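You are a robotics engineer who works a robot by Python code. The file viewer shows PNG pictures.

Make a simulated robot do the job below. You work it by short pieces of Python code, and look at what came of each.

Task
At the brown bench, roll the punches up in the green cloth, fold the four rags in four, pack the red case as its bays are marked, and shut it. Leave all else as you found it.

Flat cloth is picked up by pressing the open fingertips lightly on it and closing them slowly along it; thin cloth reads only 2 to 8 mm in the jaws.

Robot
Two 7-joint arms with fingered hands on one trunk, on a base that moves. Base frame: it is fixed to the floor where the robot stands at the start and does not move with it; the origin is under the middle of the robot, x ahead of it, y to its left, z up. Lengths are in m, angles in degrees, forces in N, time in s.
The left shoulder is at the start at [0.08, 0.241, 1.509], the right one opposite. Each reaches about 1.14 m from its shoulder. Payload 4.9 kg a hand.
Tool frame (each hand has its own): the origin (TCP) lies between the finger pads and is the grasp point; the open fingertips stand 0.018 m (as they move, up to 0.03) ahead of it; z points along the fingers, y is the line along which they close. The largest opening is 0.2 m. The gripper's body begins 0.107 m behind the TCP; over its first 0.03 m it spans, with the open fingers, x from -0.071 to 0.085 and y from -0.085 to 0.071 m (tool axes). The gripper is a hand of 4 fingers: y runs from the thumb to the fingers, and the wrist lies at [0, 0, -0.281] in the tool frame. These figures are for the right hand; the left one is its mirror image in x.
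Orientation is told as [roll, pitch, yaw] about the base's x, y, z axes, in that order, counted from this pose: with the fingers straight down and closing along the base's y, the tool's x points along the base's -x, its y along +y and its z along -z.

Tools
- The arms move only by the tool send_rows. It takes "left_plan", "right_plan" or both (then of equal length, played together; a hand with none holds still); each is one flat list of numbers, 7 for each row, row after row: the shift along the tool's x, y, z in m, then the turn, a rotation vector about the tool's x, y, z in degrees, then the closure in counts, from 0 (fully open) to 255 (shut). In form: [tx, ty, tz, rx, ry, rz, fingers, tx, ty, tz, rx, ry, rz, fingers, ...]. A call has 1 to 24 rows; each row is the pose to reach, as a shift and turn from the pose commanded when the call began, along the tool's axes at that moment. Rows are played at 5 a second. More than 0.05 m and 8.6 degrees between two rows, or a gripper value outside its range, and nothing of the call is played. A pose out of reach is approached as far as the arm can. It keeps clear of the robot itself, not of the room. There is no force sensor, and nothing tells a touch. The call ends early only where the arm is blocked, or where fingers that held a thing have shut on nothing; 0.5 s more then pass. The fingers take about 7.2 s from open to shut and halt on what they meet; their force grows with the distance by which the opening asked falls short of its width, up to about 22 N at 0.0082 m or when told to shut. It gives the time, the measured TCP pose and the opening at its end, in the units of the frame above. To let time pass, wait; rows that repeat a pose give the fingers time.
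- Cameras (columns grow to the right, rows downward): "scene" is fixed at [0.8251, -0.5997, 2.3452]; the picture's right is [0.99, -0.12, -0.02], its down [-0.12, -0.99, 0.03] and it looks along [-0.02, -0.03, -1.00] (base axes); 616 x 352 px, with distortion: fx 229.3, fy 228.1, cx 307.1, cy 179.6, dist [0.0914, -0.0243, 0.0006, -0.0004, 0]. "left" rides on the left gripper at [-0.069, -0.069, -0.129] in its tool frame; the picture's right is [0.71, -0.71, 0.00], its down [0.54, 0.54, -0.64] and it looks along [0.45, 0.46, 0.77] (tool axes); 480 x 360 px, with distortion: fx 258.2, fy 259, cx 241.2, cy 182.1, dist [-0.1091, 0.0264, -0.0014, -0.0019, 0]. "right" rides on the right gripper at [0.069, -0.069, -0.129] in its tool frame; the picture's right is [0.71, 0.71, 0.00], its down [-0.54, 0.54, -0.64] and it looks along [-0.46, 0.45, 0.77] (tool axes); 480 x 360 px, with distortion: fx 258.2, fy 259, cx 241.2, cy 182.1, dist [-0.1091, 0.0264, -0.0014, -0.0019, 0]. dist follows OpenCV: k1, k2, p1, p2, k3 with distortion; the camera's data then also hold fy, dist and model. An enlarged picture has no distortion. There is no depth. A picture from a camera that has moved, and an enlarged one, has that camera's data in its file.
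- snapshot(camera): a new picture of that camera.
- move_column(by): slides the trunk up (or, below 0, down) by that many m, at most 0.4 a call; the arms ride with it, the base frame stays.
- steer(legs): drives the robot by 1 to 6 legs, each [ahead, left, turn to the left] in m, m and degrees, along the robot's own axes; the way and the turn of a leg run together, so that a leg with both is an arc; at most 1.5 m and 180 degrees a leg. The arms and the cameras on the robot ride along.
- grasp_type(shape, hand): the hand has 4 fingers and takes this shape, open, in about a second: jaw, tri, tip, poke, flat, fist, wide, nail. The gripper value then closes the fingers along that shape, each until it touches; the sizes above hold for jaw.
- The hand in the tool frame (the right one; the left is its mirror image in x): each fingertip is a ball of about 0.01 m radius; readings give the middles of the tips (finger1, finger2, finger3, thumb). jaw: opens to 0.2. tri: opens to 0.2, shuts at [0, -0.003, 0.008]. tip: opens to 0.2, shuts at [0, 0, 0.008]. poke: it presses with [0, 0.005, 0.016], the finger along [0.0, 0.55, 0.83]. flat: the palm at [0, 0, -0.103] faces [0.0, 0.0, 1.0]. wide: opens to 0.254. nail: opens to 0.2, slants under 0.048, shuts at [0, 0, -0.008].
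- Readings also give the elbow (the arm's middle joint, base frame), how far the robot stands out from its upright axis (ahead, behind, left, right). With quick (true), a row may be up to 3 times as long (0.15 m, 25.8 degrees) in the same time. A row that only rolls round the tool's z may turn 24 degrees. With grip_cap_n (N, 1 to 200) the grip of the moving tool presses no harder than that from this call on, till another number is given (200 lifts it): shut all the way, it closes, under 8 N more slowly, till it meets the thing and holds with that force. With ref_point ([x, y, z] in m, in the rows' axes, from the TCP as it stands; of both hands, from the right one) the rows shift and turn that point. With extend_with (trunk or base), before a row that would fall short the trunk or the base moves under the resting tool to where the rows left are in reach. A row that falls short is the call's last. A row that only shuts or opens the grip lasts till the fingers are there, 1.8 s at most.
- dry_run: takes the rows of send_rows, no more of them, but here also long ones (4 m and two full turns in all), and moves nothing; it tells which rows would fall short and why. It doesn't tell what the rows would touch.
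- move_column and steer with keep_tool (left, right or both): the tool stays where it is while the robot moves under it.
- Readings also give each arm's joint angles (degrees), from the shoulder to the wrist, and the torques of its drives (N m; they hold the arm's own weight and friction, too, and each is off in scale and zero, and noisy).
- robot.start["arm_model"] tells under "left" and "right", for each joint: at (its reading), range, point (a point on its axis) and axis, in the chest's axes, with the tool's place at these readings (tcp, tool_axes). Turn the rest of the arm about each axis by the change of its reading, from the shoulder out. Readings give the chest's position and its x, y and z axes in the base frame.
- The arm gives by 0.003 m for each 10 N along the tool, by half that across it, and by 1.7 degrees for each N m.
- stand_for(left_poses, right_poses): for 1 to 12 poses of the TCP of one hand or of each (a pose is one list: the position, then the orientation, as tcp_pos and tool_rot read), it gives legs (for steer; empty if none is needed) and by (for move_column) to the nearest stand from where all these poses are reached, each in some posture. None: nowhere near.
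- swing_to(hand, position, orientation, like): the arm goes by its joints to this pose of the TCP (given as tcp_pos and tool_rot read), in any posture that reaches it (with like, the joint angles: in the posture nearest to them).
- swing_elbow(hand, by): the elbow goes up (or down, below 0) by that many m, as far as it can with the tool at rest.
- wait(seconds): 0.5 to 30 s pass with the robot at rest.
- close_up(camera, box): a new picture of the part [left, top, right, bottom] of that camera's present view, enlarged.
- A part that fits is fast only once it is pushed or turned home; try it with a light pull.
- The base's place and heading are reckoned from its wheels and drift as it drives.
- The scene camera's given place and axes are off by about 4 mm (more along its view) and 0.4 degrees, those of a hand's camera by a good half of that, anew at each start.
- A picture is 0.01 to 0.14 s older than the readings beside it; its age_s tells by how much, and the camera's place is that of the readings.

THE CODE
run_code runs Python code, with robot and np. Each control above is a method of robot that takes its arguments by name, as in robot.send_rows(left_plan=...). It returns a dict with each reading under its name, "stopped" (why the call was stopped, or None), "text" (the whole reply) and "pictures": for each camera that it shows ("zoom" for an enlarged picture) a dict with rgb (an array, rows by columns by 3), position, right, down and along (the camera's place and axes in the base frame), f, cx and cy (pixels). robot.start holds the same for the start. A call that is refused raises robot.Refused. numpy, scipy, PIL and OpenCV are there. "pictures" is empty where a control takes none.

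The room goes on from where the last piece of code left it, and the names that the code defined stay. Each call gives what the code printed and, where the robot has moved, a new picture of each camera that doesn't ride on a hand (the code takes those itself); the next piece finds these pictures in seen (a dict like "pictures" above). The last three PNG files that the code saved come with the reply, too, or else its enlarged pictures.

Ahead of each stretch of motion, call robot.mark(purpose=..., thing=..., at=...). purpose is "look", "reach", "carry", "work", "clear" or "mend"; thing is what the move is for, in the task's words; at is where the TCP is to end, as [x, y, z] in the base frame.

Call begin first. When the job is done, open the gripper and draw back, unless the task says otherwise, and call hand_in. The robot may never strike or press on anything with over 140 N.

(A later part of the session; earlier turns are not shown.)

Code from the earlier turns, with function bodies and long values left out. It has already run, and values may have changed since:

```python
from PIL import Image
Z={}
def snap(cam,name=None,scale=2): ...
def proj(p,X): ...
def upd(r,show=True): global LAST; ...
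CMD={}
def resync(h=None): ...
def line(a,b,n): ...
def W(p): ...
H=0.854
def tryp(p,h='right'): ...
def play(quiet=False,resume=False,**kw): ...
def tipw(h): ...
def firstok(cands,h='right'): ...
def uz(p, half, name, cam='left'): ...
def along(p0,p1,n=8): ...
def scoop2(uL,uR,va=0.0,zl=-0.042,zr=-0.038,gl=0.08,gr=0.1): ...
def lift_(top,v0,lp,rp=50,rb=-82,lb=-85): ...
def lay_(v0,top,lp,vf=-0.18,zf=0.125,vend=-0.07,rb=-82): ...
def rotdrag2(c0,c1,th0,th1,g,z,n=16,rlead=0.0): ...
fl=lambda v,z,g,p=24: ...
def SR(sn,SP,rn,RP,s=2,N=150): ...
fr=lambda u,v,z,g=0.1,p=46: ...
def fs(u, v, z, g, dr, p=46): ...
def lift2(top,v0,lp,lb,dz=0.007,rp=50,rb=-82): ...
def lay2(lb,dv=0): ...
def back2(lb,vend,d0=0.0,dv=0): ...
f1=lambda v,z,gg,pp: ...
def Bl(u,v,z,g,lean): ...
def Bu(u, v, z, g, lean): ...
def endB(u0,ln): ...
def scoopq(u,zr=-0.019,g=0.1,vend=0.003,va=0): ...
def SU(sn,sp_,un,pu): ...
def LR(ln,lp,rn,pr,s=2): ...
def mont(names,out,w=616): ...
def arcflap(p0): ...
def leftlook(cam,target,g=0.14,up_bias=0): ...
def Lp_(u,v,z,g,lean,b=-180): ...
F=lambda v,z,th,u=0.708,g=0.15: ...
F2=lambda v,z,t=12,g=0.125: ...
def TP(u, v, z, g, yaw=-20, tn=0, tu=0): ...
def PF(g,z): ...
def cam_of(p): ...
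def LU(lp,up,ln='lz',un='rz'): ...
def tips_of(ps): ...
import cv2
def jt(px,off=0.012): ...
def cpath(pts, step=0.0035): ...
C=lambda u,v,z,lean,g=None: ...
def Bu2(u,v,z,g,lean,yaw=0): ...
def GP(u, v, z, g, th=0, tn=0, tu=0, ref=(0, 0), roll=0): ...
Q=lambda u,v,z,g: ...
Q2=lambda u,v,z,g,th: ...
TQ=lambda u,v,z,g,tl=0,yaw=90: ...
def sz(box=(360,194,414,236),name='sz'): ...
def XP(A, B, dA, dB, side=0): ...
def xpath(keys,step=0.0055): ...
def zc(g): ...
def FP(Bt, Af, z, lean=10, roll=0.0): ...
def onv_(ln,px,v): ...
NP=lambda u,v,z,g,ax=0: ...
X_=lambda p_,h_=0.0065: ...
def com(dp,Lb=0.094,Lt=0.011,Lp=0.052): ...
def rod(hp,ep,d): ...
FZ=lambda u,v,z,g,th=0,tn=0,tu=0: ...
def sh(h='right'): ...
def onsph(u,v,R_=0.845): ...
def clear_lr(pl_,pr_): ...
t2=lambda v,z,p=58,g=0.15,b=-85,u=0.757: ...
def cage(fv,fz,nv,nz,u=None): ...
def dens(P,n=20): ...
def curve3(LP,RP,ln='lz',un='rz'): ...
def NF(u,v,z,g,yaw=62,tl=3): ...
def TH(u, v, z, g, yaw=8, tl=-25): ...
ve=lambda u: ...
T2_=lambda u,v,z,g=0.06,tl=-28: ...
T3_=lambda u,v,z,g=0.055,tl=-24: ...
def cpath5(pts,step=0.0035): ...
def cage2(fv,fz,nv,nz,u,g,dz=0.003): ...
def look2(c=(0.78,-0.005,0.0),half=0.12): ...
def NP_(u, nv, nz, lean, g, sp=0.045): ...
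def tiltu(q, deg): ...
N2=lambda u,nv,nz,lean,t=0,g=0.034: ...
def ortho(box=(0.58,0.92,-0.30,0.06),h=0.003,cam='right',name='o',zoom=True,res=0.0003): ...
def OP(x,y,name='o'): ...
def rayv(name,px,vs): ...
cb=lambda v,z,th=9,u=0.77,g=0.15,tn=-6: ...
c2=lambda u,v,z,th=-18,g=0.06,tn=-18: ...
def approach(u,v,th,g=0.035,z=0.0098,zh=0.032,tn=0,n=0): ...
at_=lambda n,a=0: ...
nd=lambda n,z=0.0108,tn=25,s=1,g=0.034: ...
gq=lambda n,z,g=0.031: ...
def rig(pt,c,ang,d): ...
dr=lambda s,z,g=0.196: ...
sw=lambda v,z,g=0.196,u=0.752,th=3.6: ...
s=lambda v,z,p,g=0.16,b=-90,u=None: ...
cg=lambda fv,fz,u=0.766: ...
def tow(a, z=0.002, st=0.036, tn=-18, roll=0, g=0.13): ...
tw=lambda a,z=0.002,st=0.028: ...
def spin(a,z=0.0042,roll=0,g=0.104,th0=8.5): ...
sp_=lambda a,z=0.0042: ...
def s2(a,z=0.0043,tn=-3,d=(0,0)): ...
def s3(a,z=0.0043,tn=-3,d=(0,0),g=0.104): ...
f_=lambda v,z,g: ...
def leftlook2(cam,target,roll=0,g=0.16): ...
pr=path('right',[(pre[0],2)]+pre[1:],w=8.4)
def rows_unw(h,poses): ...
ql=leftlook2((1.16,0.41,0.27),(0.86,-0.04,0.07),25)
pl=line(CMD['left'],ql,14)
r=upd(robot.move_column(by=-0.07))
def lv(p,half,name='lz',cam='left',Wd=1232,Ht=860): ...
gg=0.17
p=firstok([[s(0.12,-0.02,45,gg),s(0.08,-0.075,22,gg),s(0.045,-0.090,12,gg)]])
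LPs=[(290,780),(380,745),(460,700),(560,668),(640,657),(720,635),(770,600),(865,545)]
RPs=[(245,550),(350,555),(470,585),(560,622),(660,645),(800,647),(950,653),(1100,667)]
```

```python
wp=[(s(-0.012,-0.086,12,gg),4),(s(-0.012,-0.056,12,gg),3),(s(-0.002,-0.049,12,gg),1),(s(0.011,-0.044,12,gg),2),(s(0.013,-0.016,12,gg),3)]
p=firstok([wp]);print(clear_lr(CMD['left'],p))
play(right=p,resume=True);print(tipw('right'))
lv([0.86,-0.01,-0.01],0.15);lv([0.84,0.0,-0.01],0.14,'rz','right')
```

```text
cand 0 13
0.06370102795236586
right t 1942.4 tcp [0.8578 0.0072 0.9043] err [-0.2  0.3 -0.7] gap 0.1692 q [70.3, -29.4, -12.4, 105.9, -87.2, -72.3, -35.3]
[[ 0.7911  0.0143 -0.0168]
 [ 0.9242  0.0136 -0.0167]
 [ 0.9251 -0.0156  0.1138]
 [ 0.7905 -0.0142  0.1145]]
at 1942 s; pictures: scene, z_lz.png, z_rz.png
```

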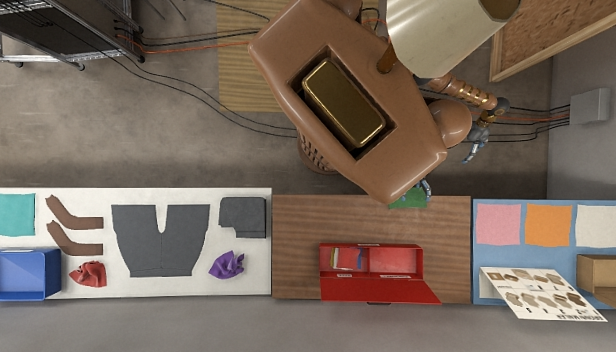

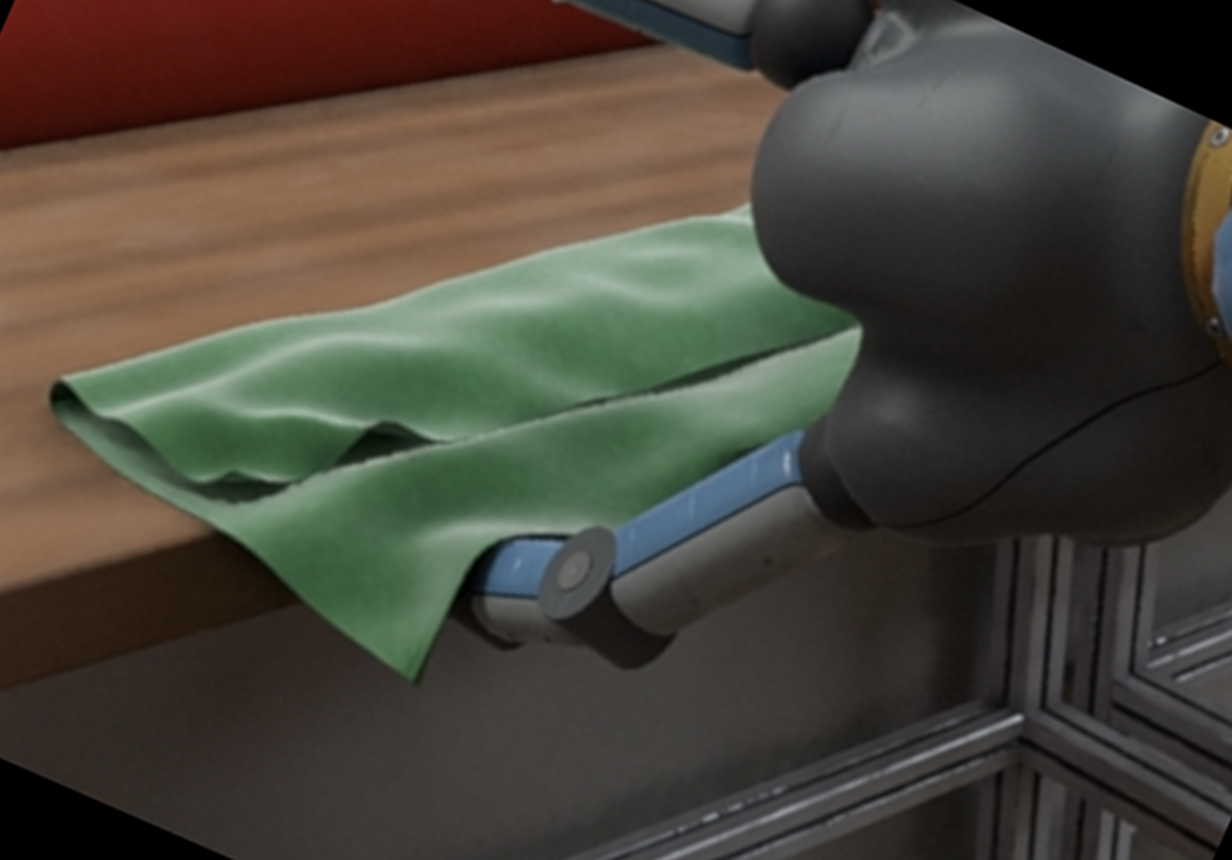

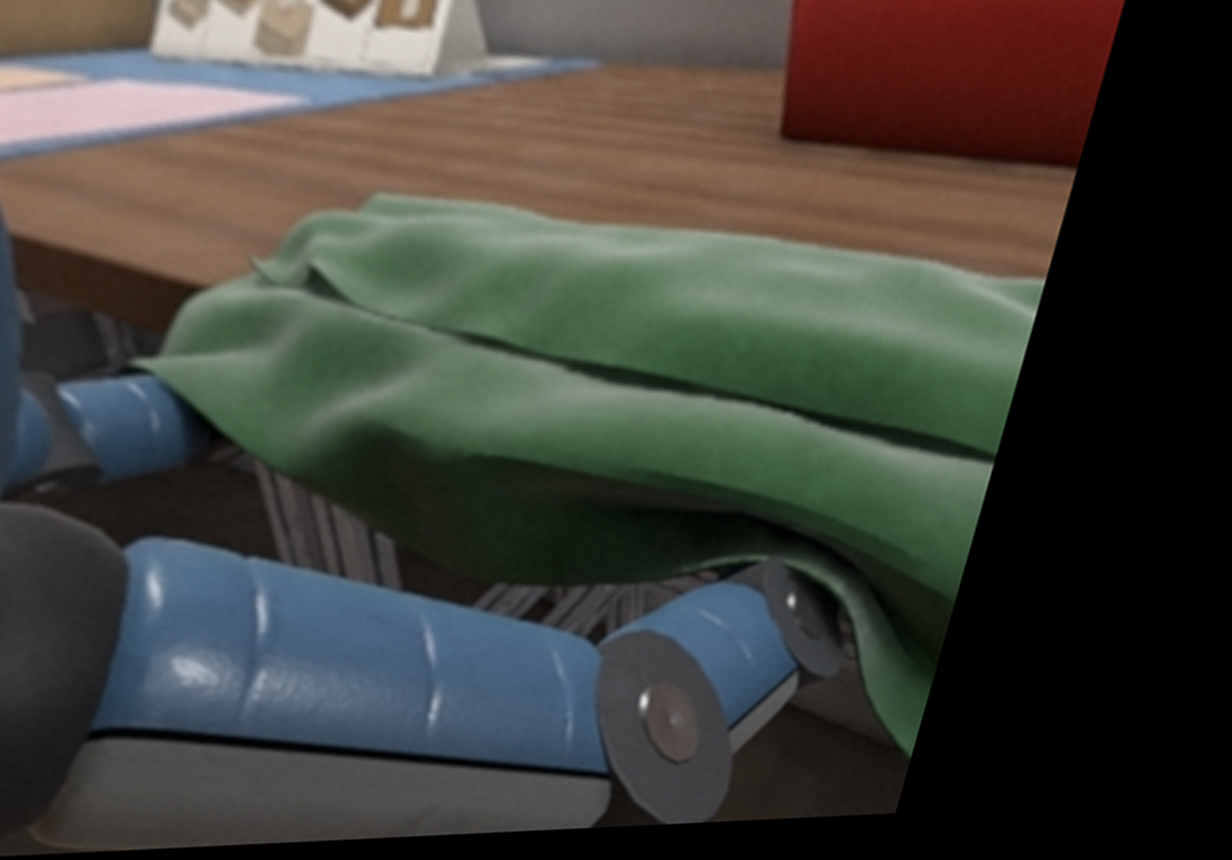

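```python
wp=[(s(0.016,0.003,12,gg),2),(s(0.011,0.024,13,gg),2),(s(-0.003,0.040,14,gg),2),(s(-0.022,0.047,17,gg),2)]
p=firstok([wp]);print(clear_lr(CMD['left'],p))
robot.mark(purpose='work',thing='green cloth: outer flap over the punches',at=list(map(float,s(-0.08,0.03,30,gg)[0])))
play(right=p,resume=True);print(tipw('right'))
lv([0.86,-0.03,0.015],0.15);lv([0.84,-0.03,0.02],0.14,'rz','right')
```

```text
cand 0 8
0.061596149575116846
right t 1944.4 tcp [ 0.8577 -0.0333  0.9663] err [-0.2  0.6 -0.9] gap 0.1692 q [72.1, -30.3, -8.4, 118.6, -76.5, -68.1, -50.0]
[[ 0.7916 -0.021   0.0455]
 [ 0.9247 -0.0215  0.0465]
 [ 0.9245 -0.0611  0.1743]
 [ 0.79   -0.06    0.174 ]]
at 1945 s; pictures: scene, z_lz.png, z_rz.png
```

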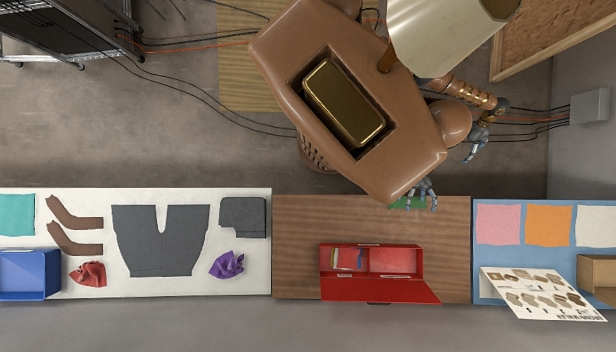

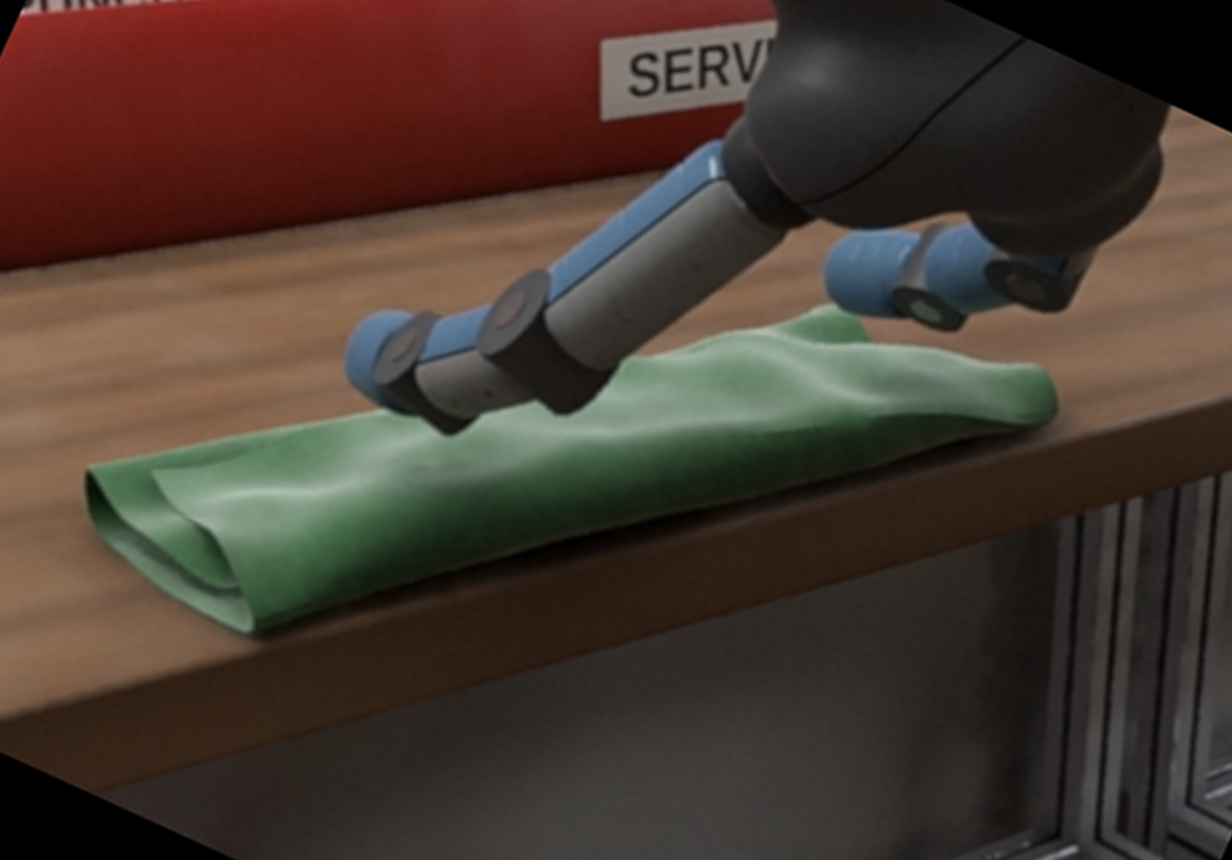

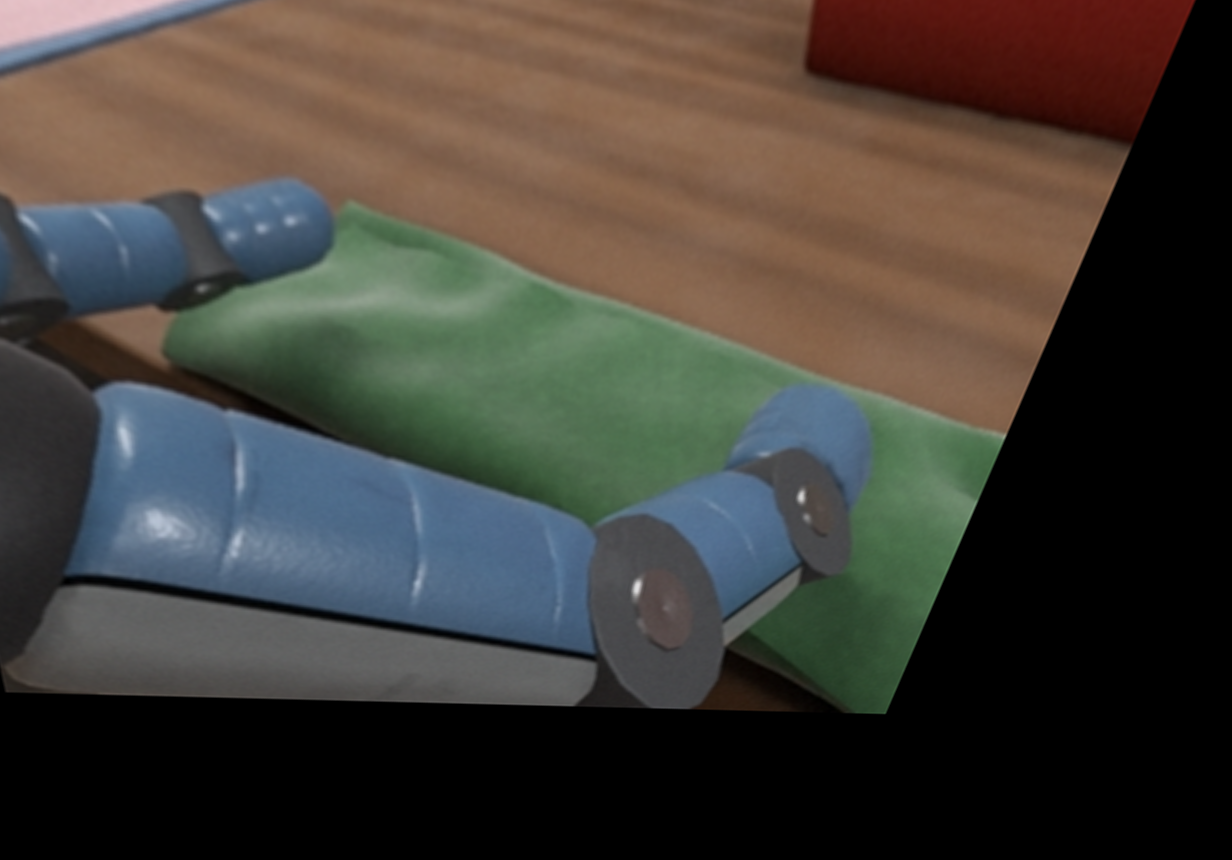

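```python
ortho((0.70,1.02,-0.14,0.04),0.012,res=0.00028);sz((380,190,440,228));lv([0.96,-0.04,0.008],0.06)
```

```text
at 1945 s; pictures: z_o.png, z_sz.png, z_lz.png
```

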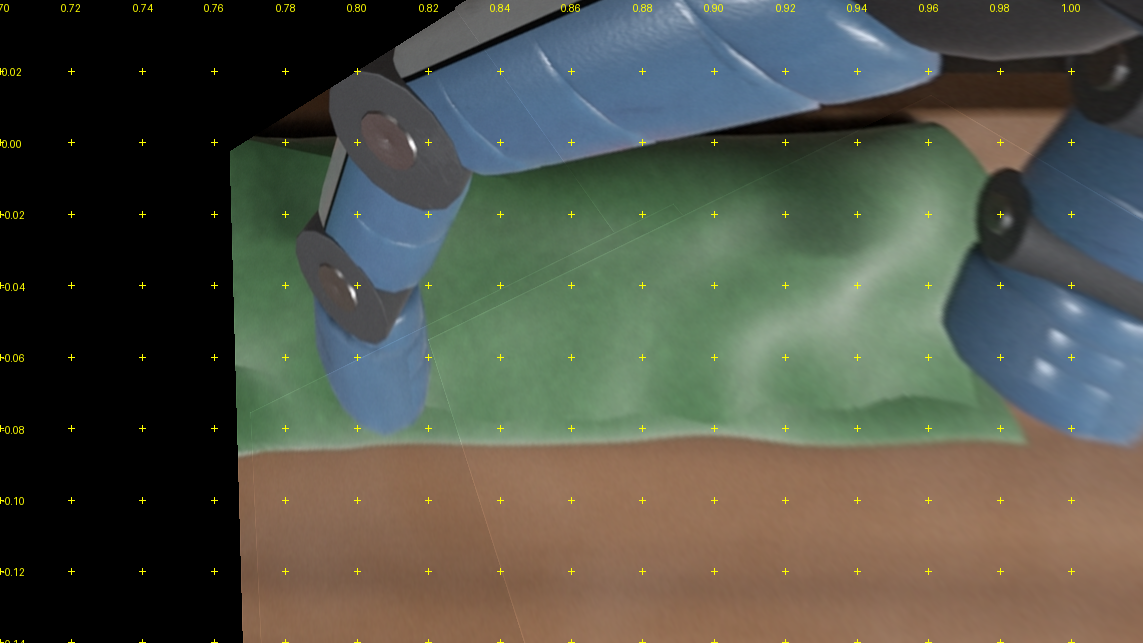

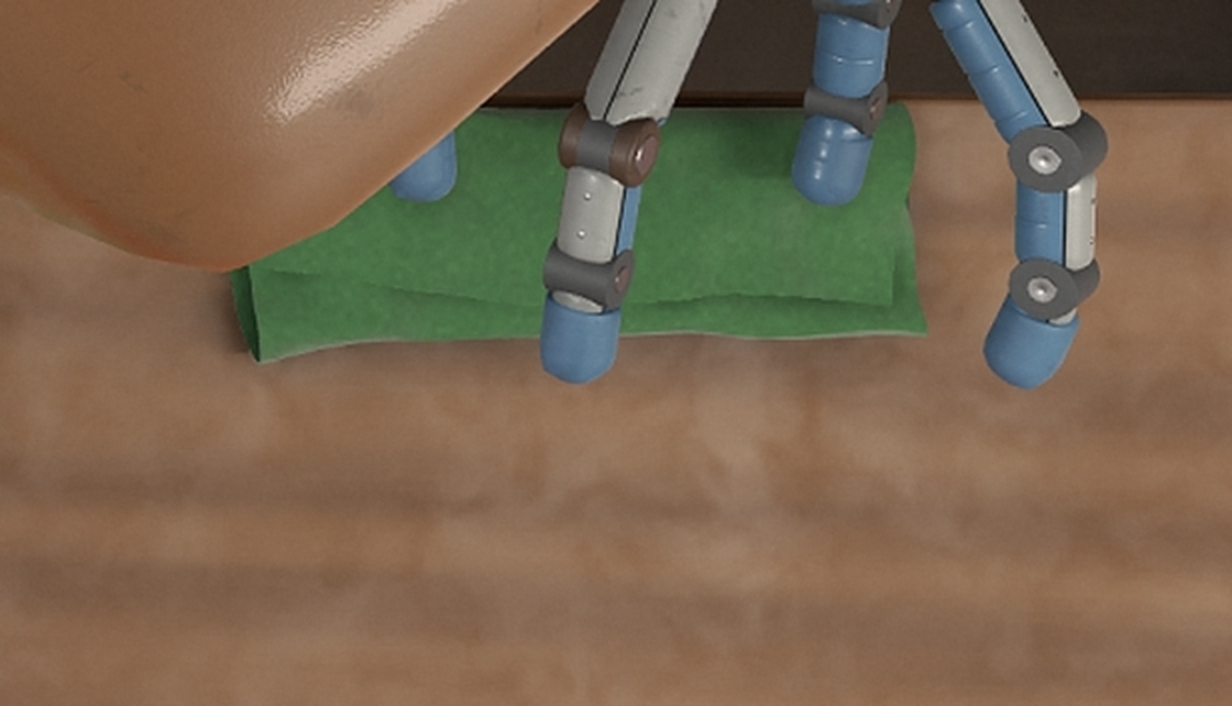

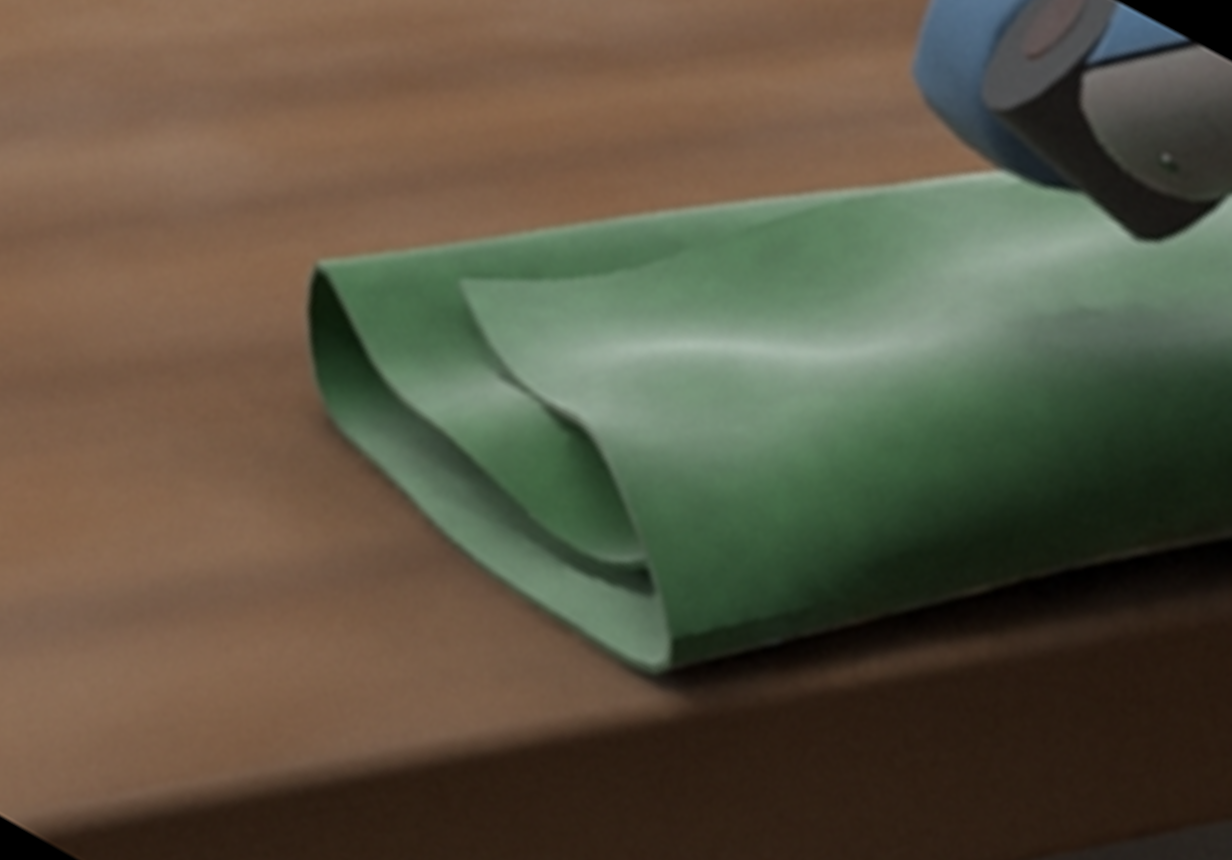

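```python
UC=0.835
wp=[cage(-0.075,0.125,0.012,0.048),cage(-0.098,0.06,0.020,0.025),(cage(-0.100,0.03,0.018,0.0),2),(cage(-0.099,0.0105,0.011,-0.0145),3)]
p=firstok([wp]);print(clear_lr(CMD['left'],p))
print(np.array([tips_of(q)[[0,2]][:,1:].ravel() for q in p]).round(3))
robot.mark(purpose='reach',thing='punch roll: cradle it at the bench edge',at=list(map(float,p[-1][0])))
play(right=p,resume=True,grip_cap_n=12);print(tipw('right'))
lv([0.85,-0.03,0.005],0.14);ortho((0.72,1.0,-0.13,0.05),0.012,res=0.00025)
```

```text
cand 0 13
0.09883132756938498
[[-0.012  0.046 -0.066  0.163]
 [-0.003  0.046 -0.071  0.151]
 [ 0.005  0.047 -0.073  0.138]
 [ 0.012  0.048 -0.075  0.125]
 [ 0.015  0.041 -0.082  0.109]
 [ 0.017  0.035 -0.088  0.093]
 [ 0.019  0.03  -0.093  0.077]
 [ 0.02   0.025 -0.098  0.06 ]
 [ 0.019  0.013 -0.099  0.045]
 [ 0.018  0.    -0.1    0.03 ]
 [ 0.016 -0.005 -0.1    0.023]
 [ 0.013 -0.01  -0.099  0.017]
 [ 0.011 -0.015 -0.099  0.01 ]]
right t 1948.0 tcp [ 0.8351 -0.0414  0.8586] err [ 0.2  0.8 -1.2] gap 0.1383 q [84.2, -15.3, 9.4, 120.3, -5.4, -95.2, -97.0]
[[ 0.7806  0.0095 -0.0151]
 [ 0.89    0.0106 -0.0148]
 [ 0.8899 -0.0953  0.0088]
 [ 0.7794 -0.098   0.0091]]
at 1948 s; pictures: scene, z_lz.png, z_o.png
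```

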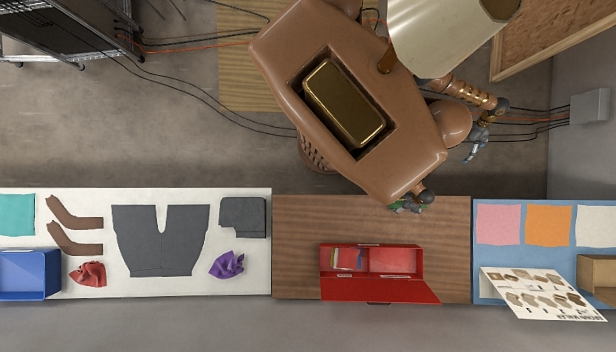

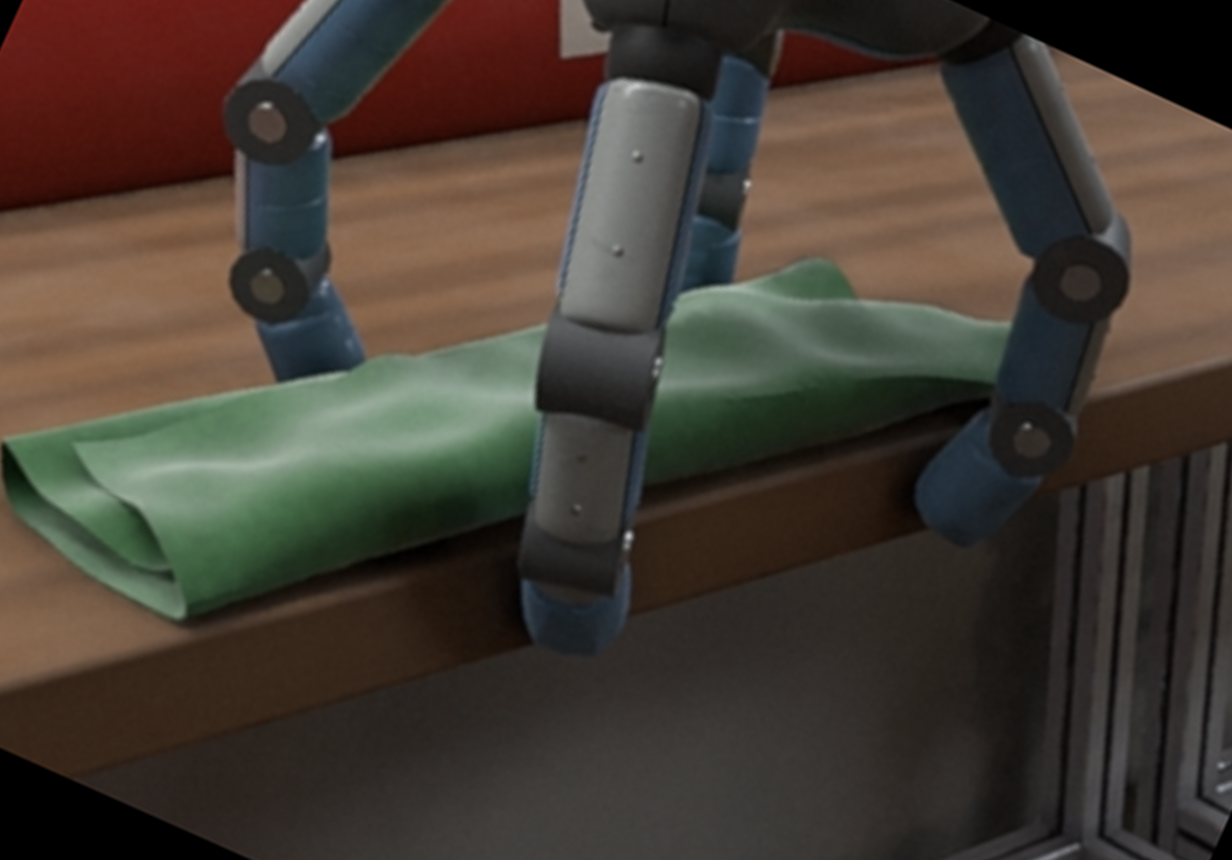

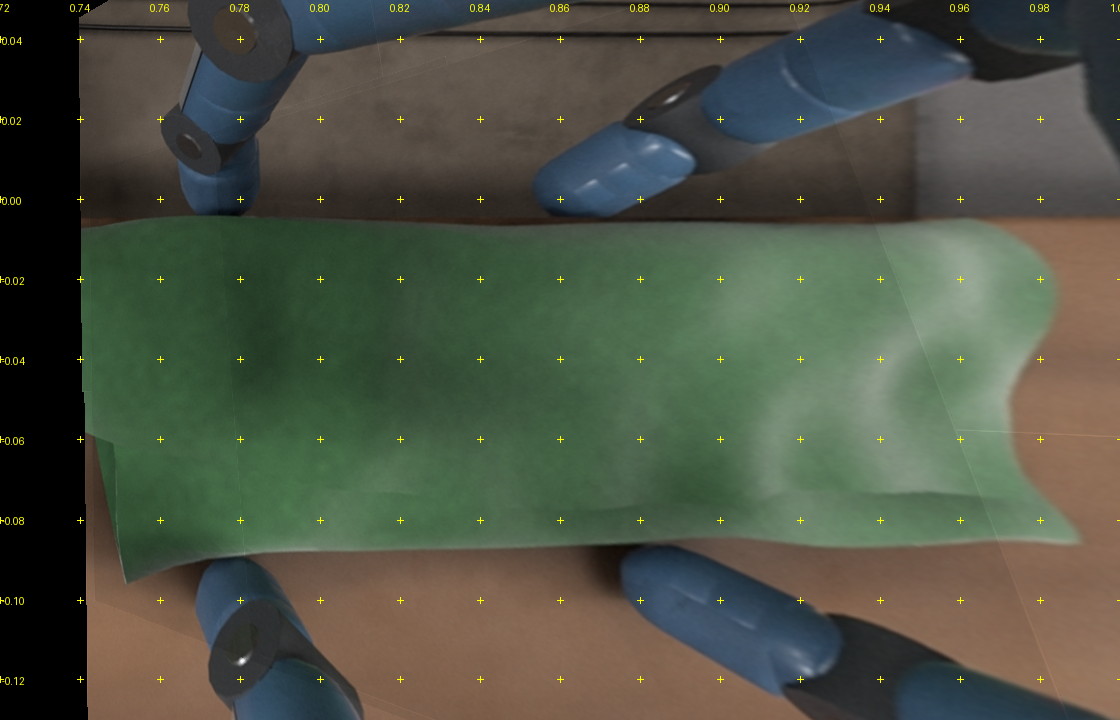

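```python
robot.mark(purpose='work',thing='punch roll: ease its near punch on to the lower fingertips',at=list(map(float,cage(-0.057,0.0105,0.0095,-0.0145)[0])))
p=cpath([(-0.099,0.0105,0.011,-0.0145),(-0.076,0.0105,0.010,-0.0145)],0.003)
if tryp(p):play(right=p,resume=True,grip_cap_n=12);print(tipw('right'))
lv([0.85,-0.03,0.005],0.14);ortho((0.72,1.0,-0.13,0.05),0.012,res=0.00025)
```

```text
right t 1950.0 tcp [ 0.8343 -0.0298  0.859 ] err [-0.6  1.  -0.7] gap 0.1074 q [84.9, -18.2, 6.1, 122.1, -8.7, -91.8, -94.3]
[[ 0.789   0.0112 -0.0159]
 [ 0.8804  0.0112 -0.0149]
 [ 0.8787 -0.075   0.0093]
 [ 0.7892 -0.0754  0.0088]]
at 1950 s; pictures: scene, z_lz.png, z_o.png
```

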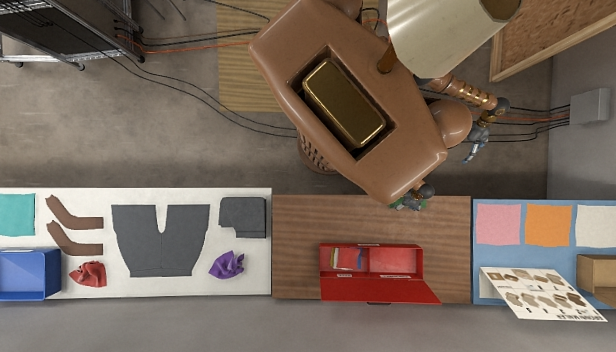

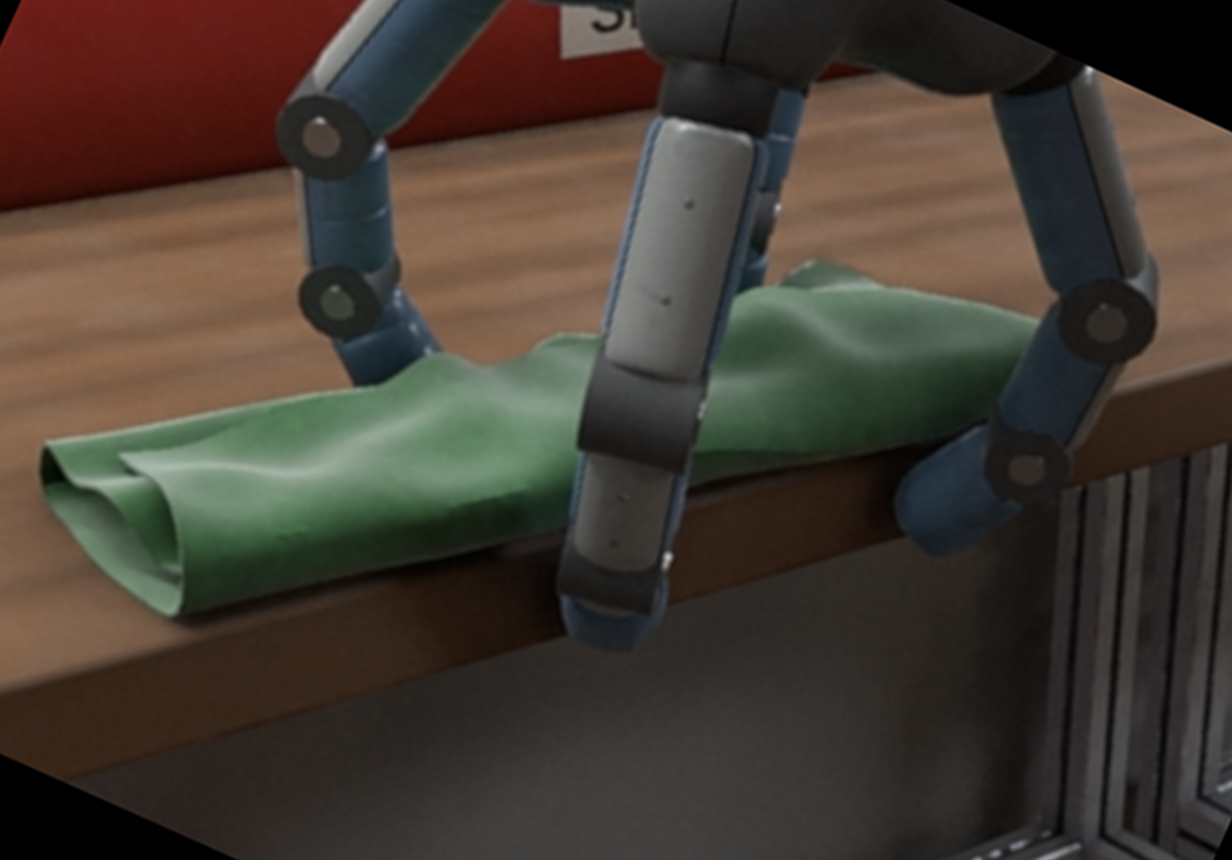

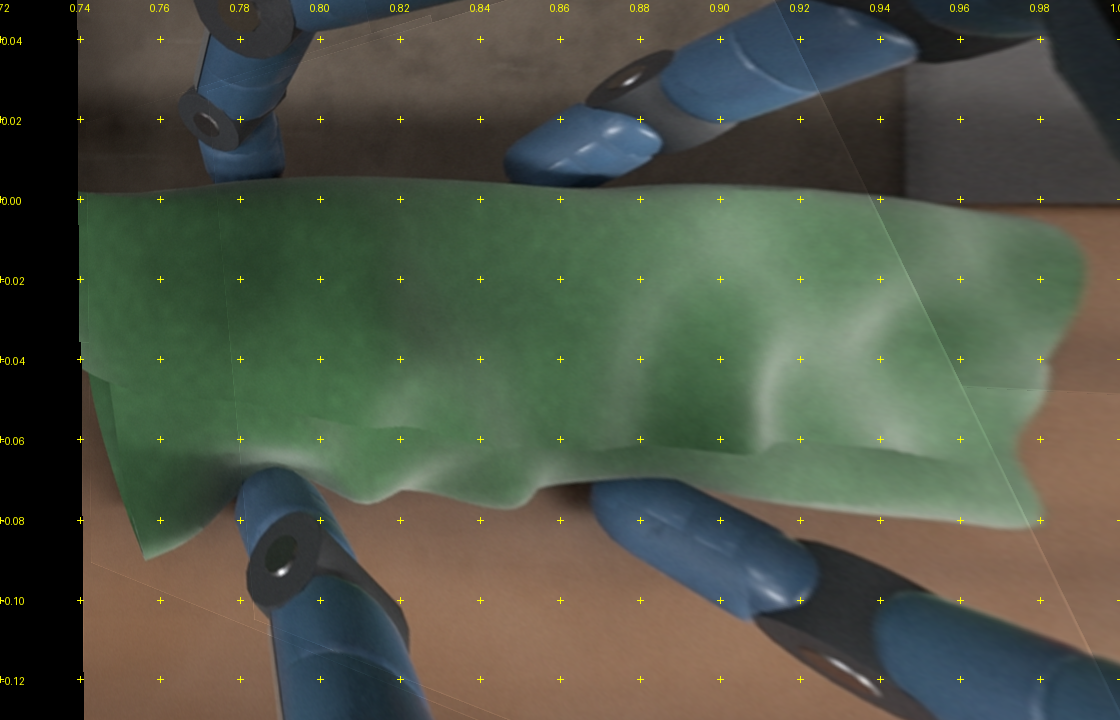

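```python
p=cpath([(-0.076,0.0105,0.010,-0.0145),(-0.060,0.0105,0.009,-0.0145)],0.003)
if tryp(p):play(right=p,resume=True,grip_cap_n=12);print(tipw('right'))
lv([0.85,-0.02,0.005],0.14);ortho((0.72,1.0,-0.13,0.05),0.012,res=0.00025);lv([0.95,-0.03,0.008],0.06,'lz2')
```

```text
right t 1951.6 tcp [ 0.8349 -0.0221  0.8585] err [ 0.   0.7 -1. ] gap 0.0843 q [83.6, -20.8, 4.5, 123.3, -12.1, -88.2, -91.6]
[[ 0.7987  0.009  -0.0149]
 [ 0.8716  0.0093 -0.0157]
 [ 0.8706 -0.0595  0.0091]
 [ 0.7985 -0.0592  0.009 ]]
at 1952 s; pictures: scene, z_lz.png, z_o.png, z_lz2.png
```

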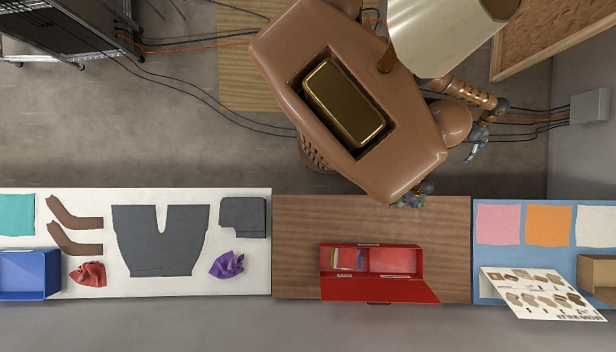

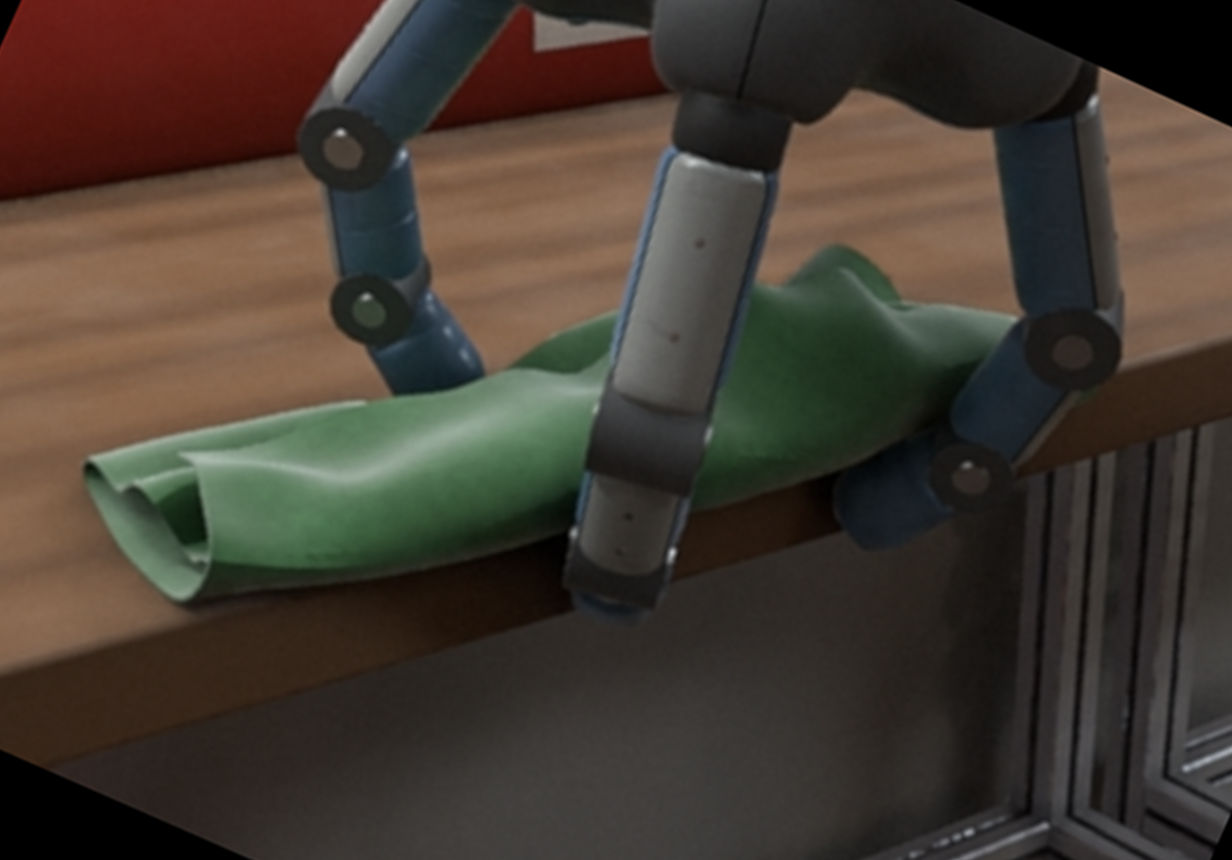

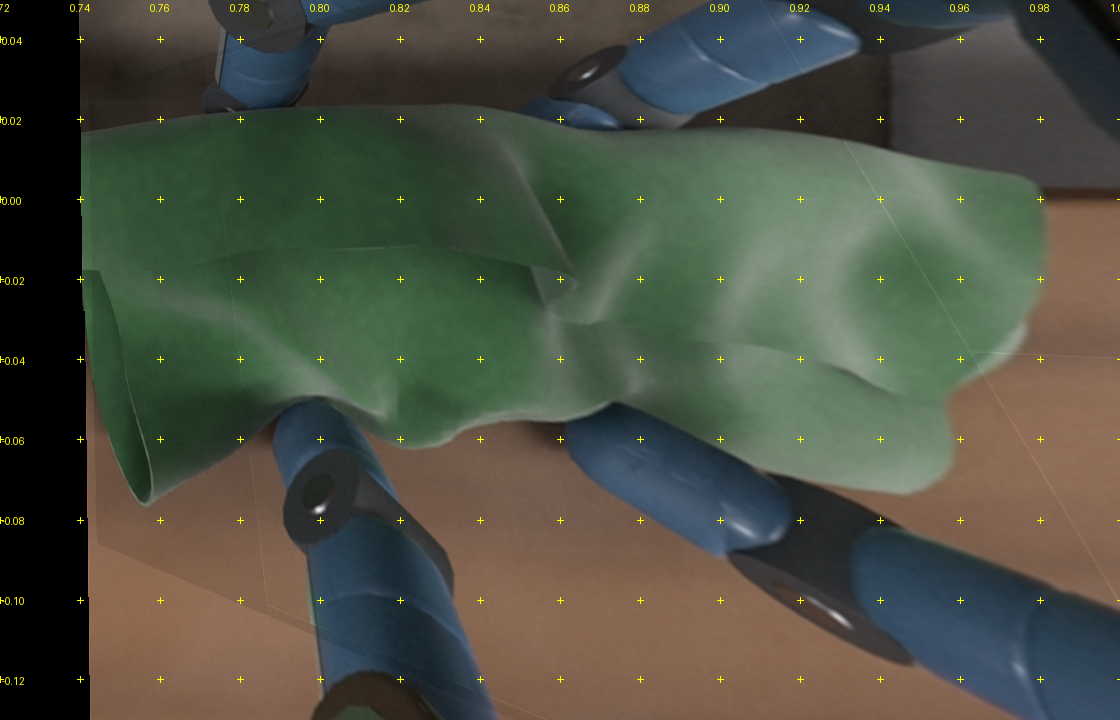

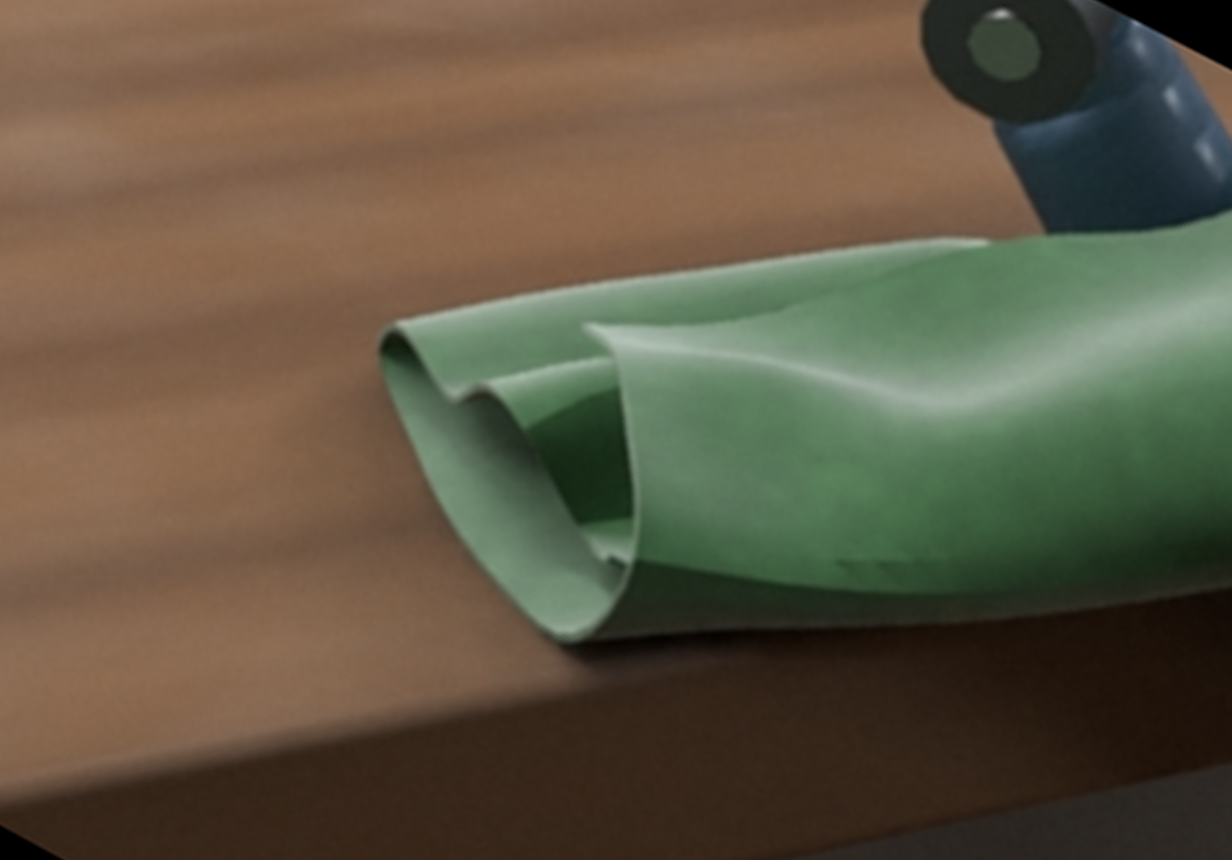

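```python
print(cam_of(CMD['right']));lv([0.83,0.0,0.008],0.075,'lz');lv([0.80,-0.01,0.01],0.07,'rz','right');snap('right','r')
```

```text
(array([0.737, 0.021, 0.127]), array([ 0.64, -0.27, -0.72]))
at 1952 s; pictures: z_lz.png, z_rz.png, s_r.png
```

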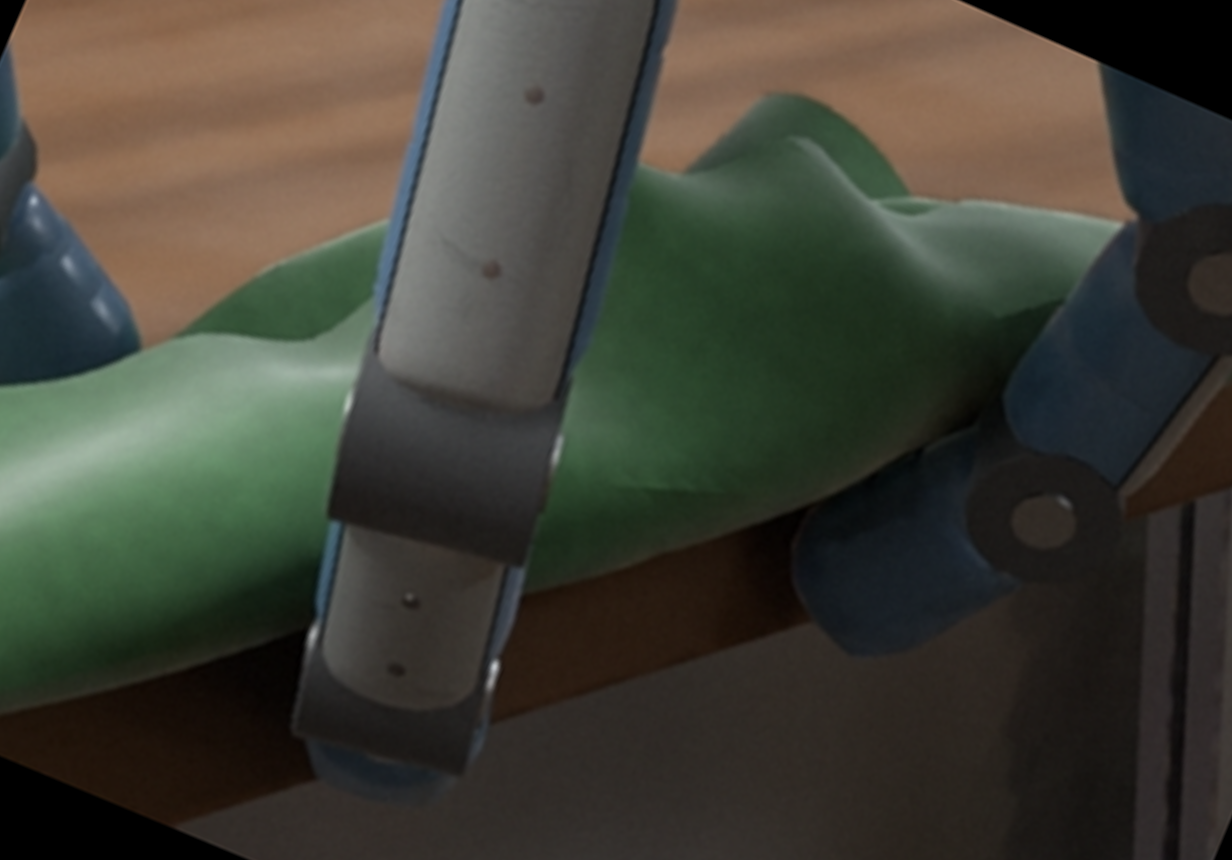

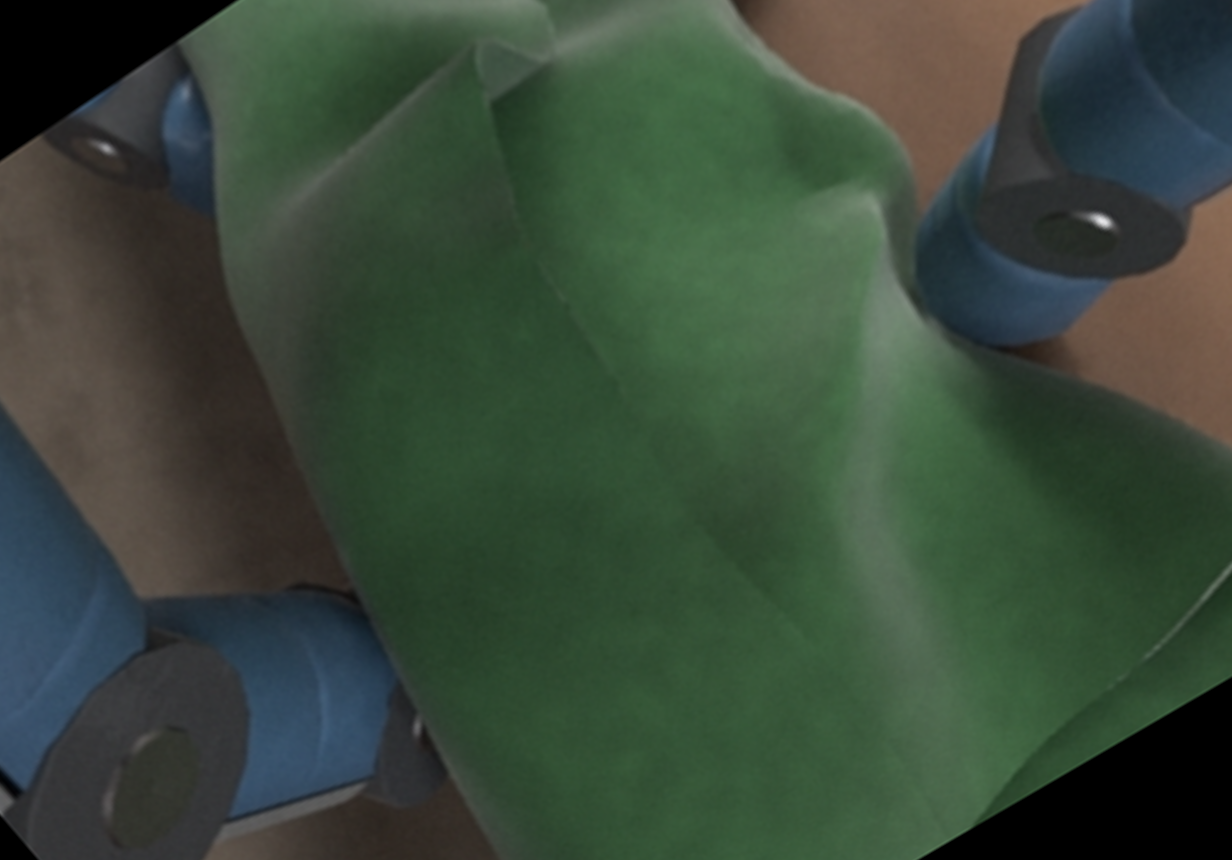

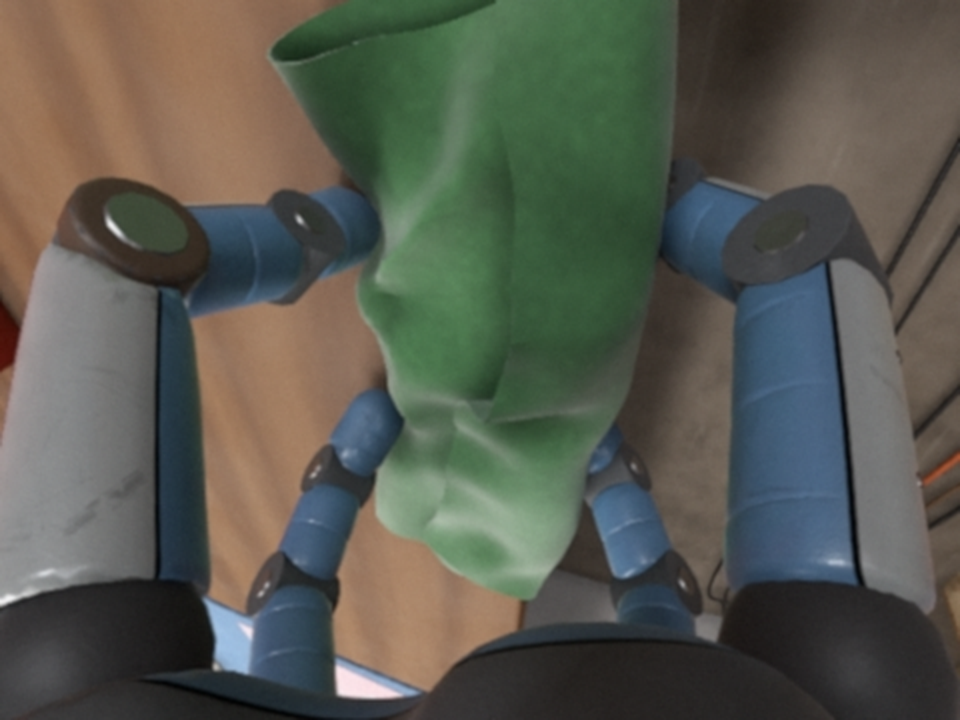

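```python
p=cpath([(-0.060,0.0105,0.009,-0.0145),(-0.052,0.0105,0.009,-0.016)],0.0028)
if tryp(p):play(right=p,resume=True,grip_cap_n=12);print(tipw('right'))
lv([0.85,-0.01,0.005],0.13);ortho((0.72,1.0,-0.11,0.06),0.012,res=0.00025);lv([0.95,-0.02,0.008],0.06,'lz2')
```

```text
right t 1953.0 tcp [ 0.8355 -0.0155  0.858 ] err [ 0.8  2.7 -0.6] gap 0.0672 q [82.5, -23.1, 3.1, 123.9, -15.4, -84.4, -88.7]
[[ 0.8092  0.0091 -0.0134]
 [ 0.8604  0.0096 -0.0133]
 [ 0.8605 -0.0427  0.0095]
 [ 0.8073 -0.0443  0.0096]]
at 1954 s; pictures: scene, z_lz.png, z_o.png, z_lz2.png
```

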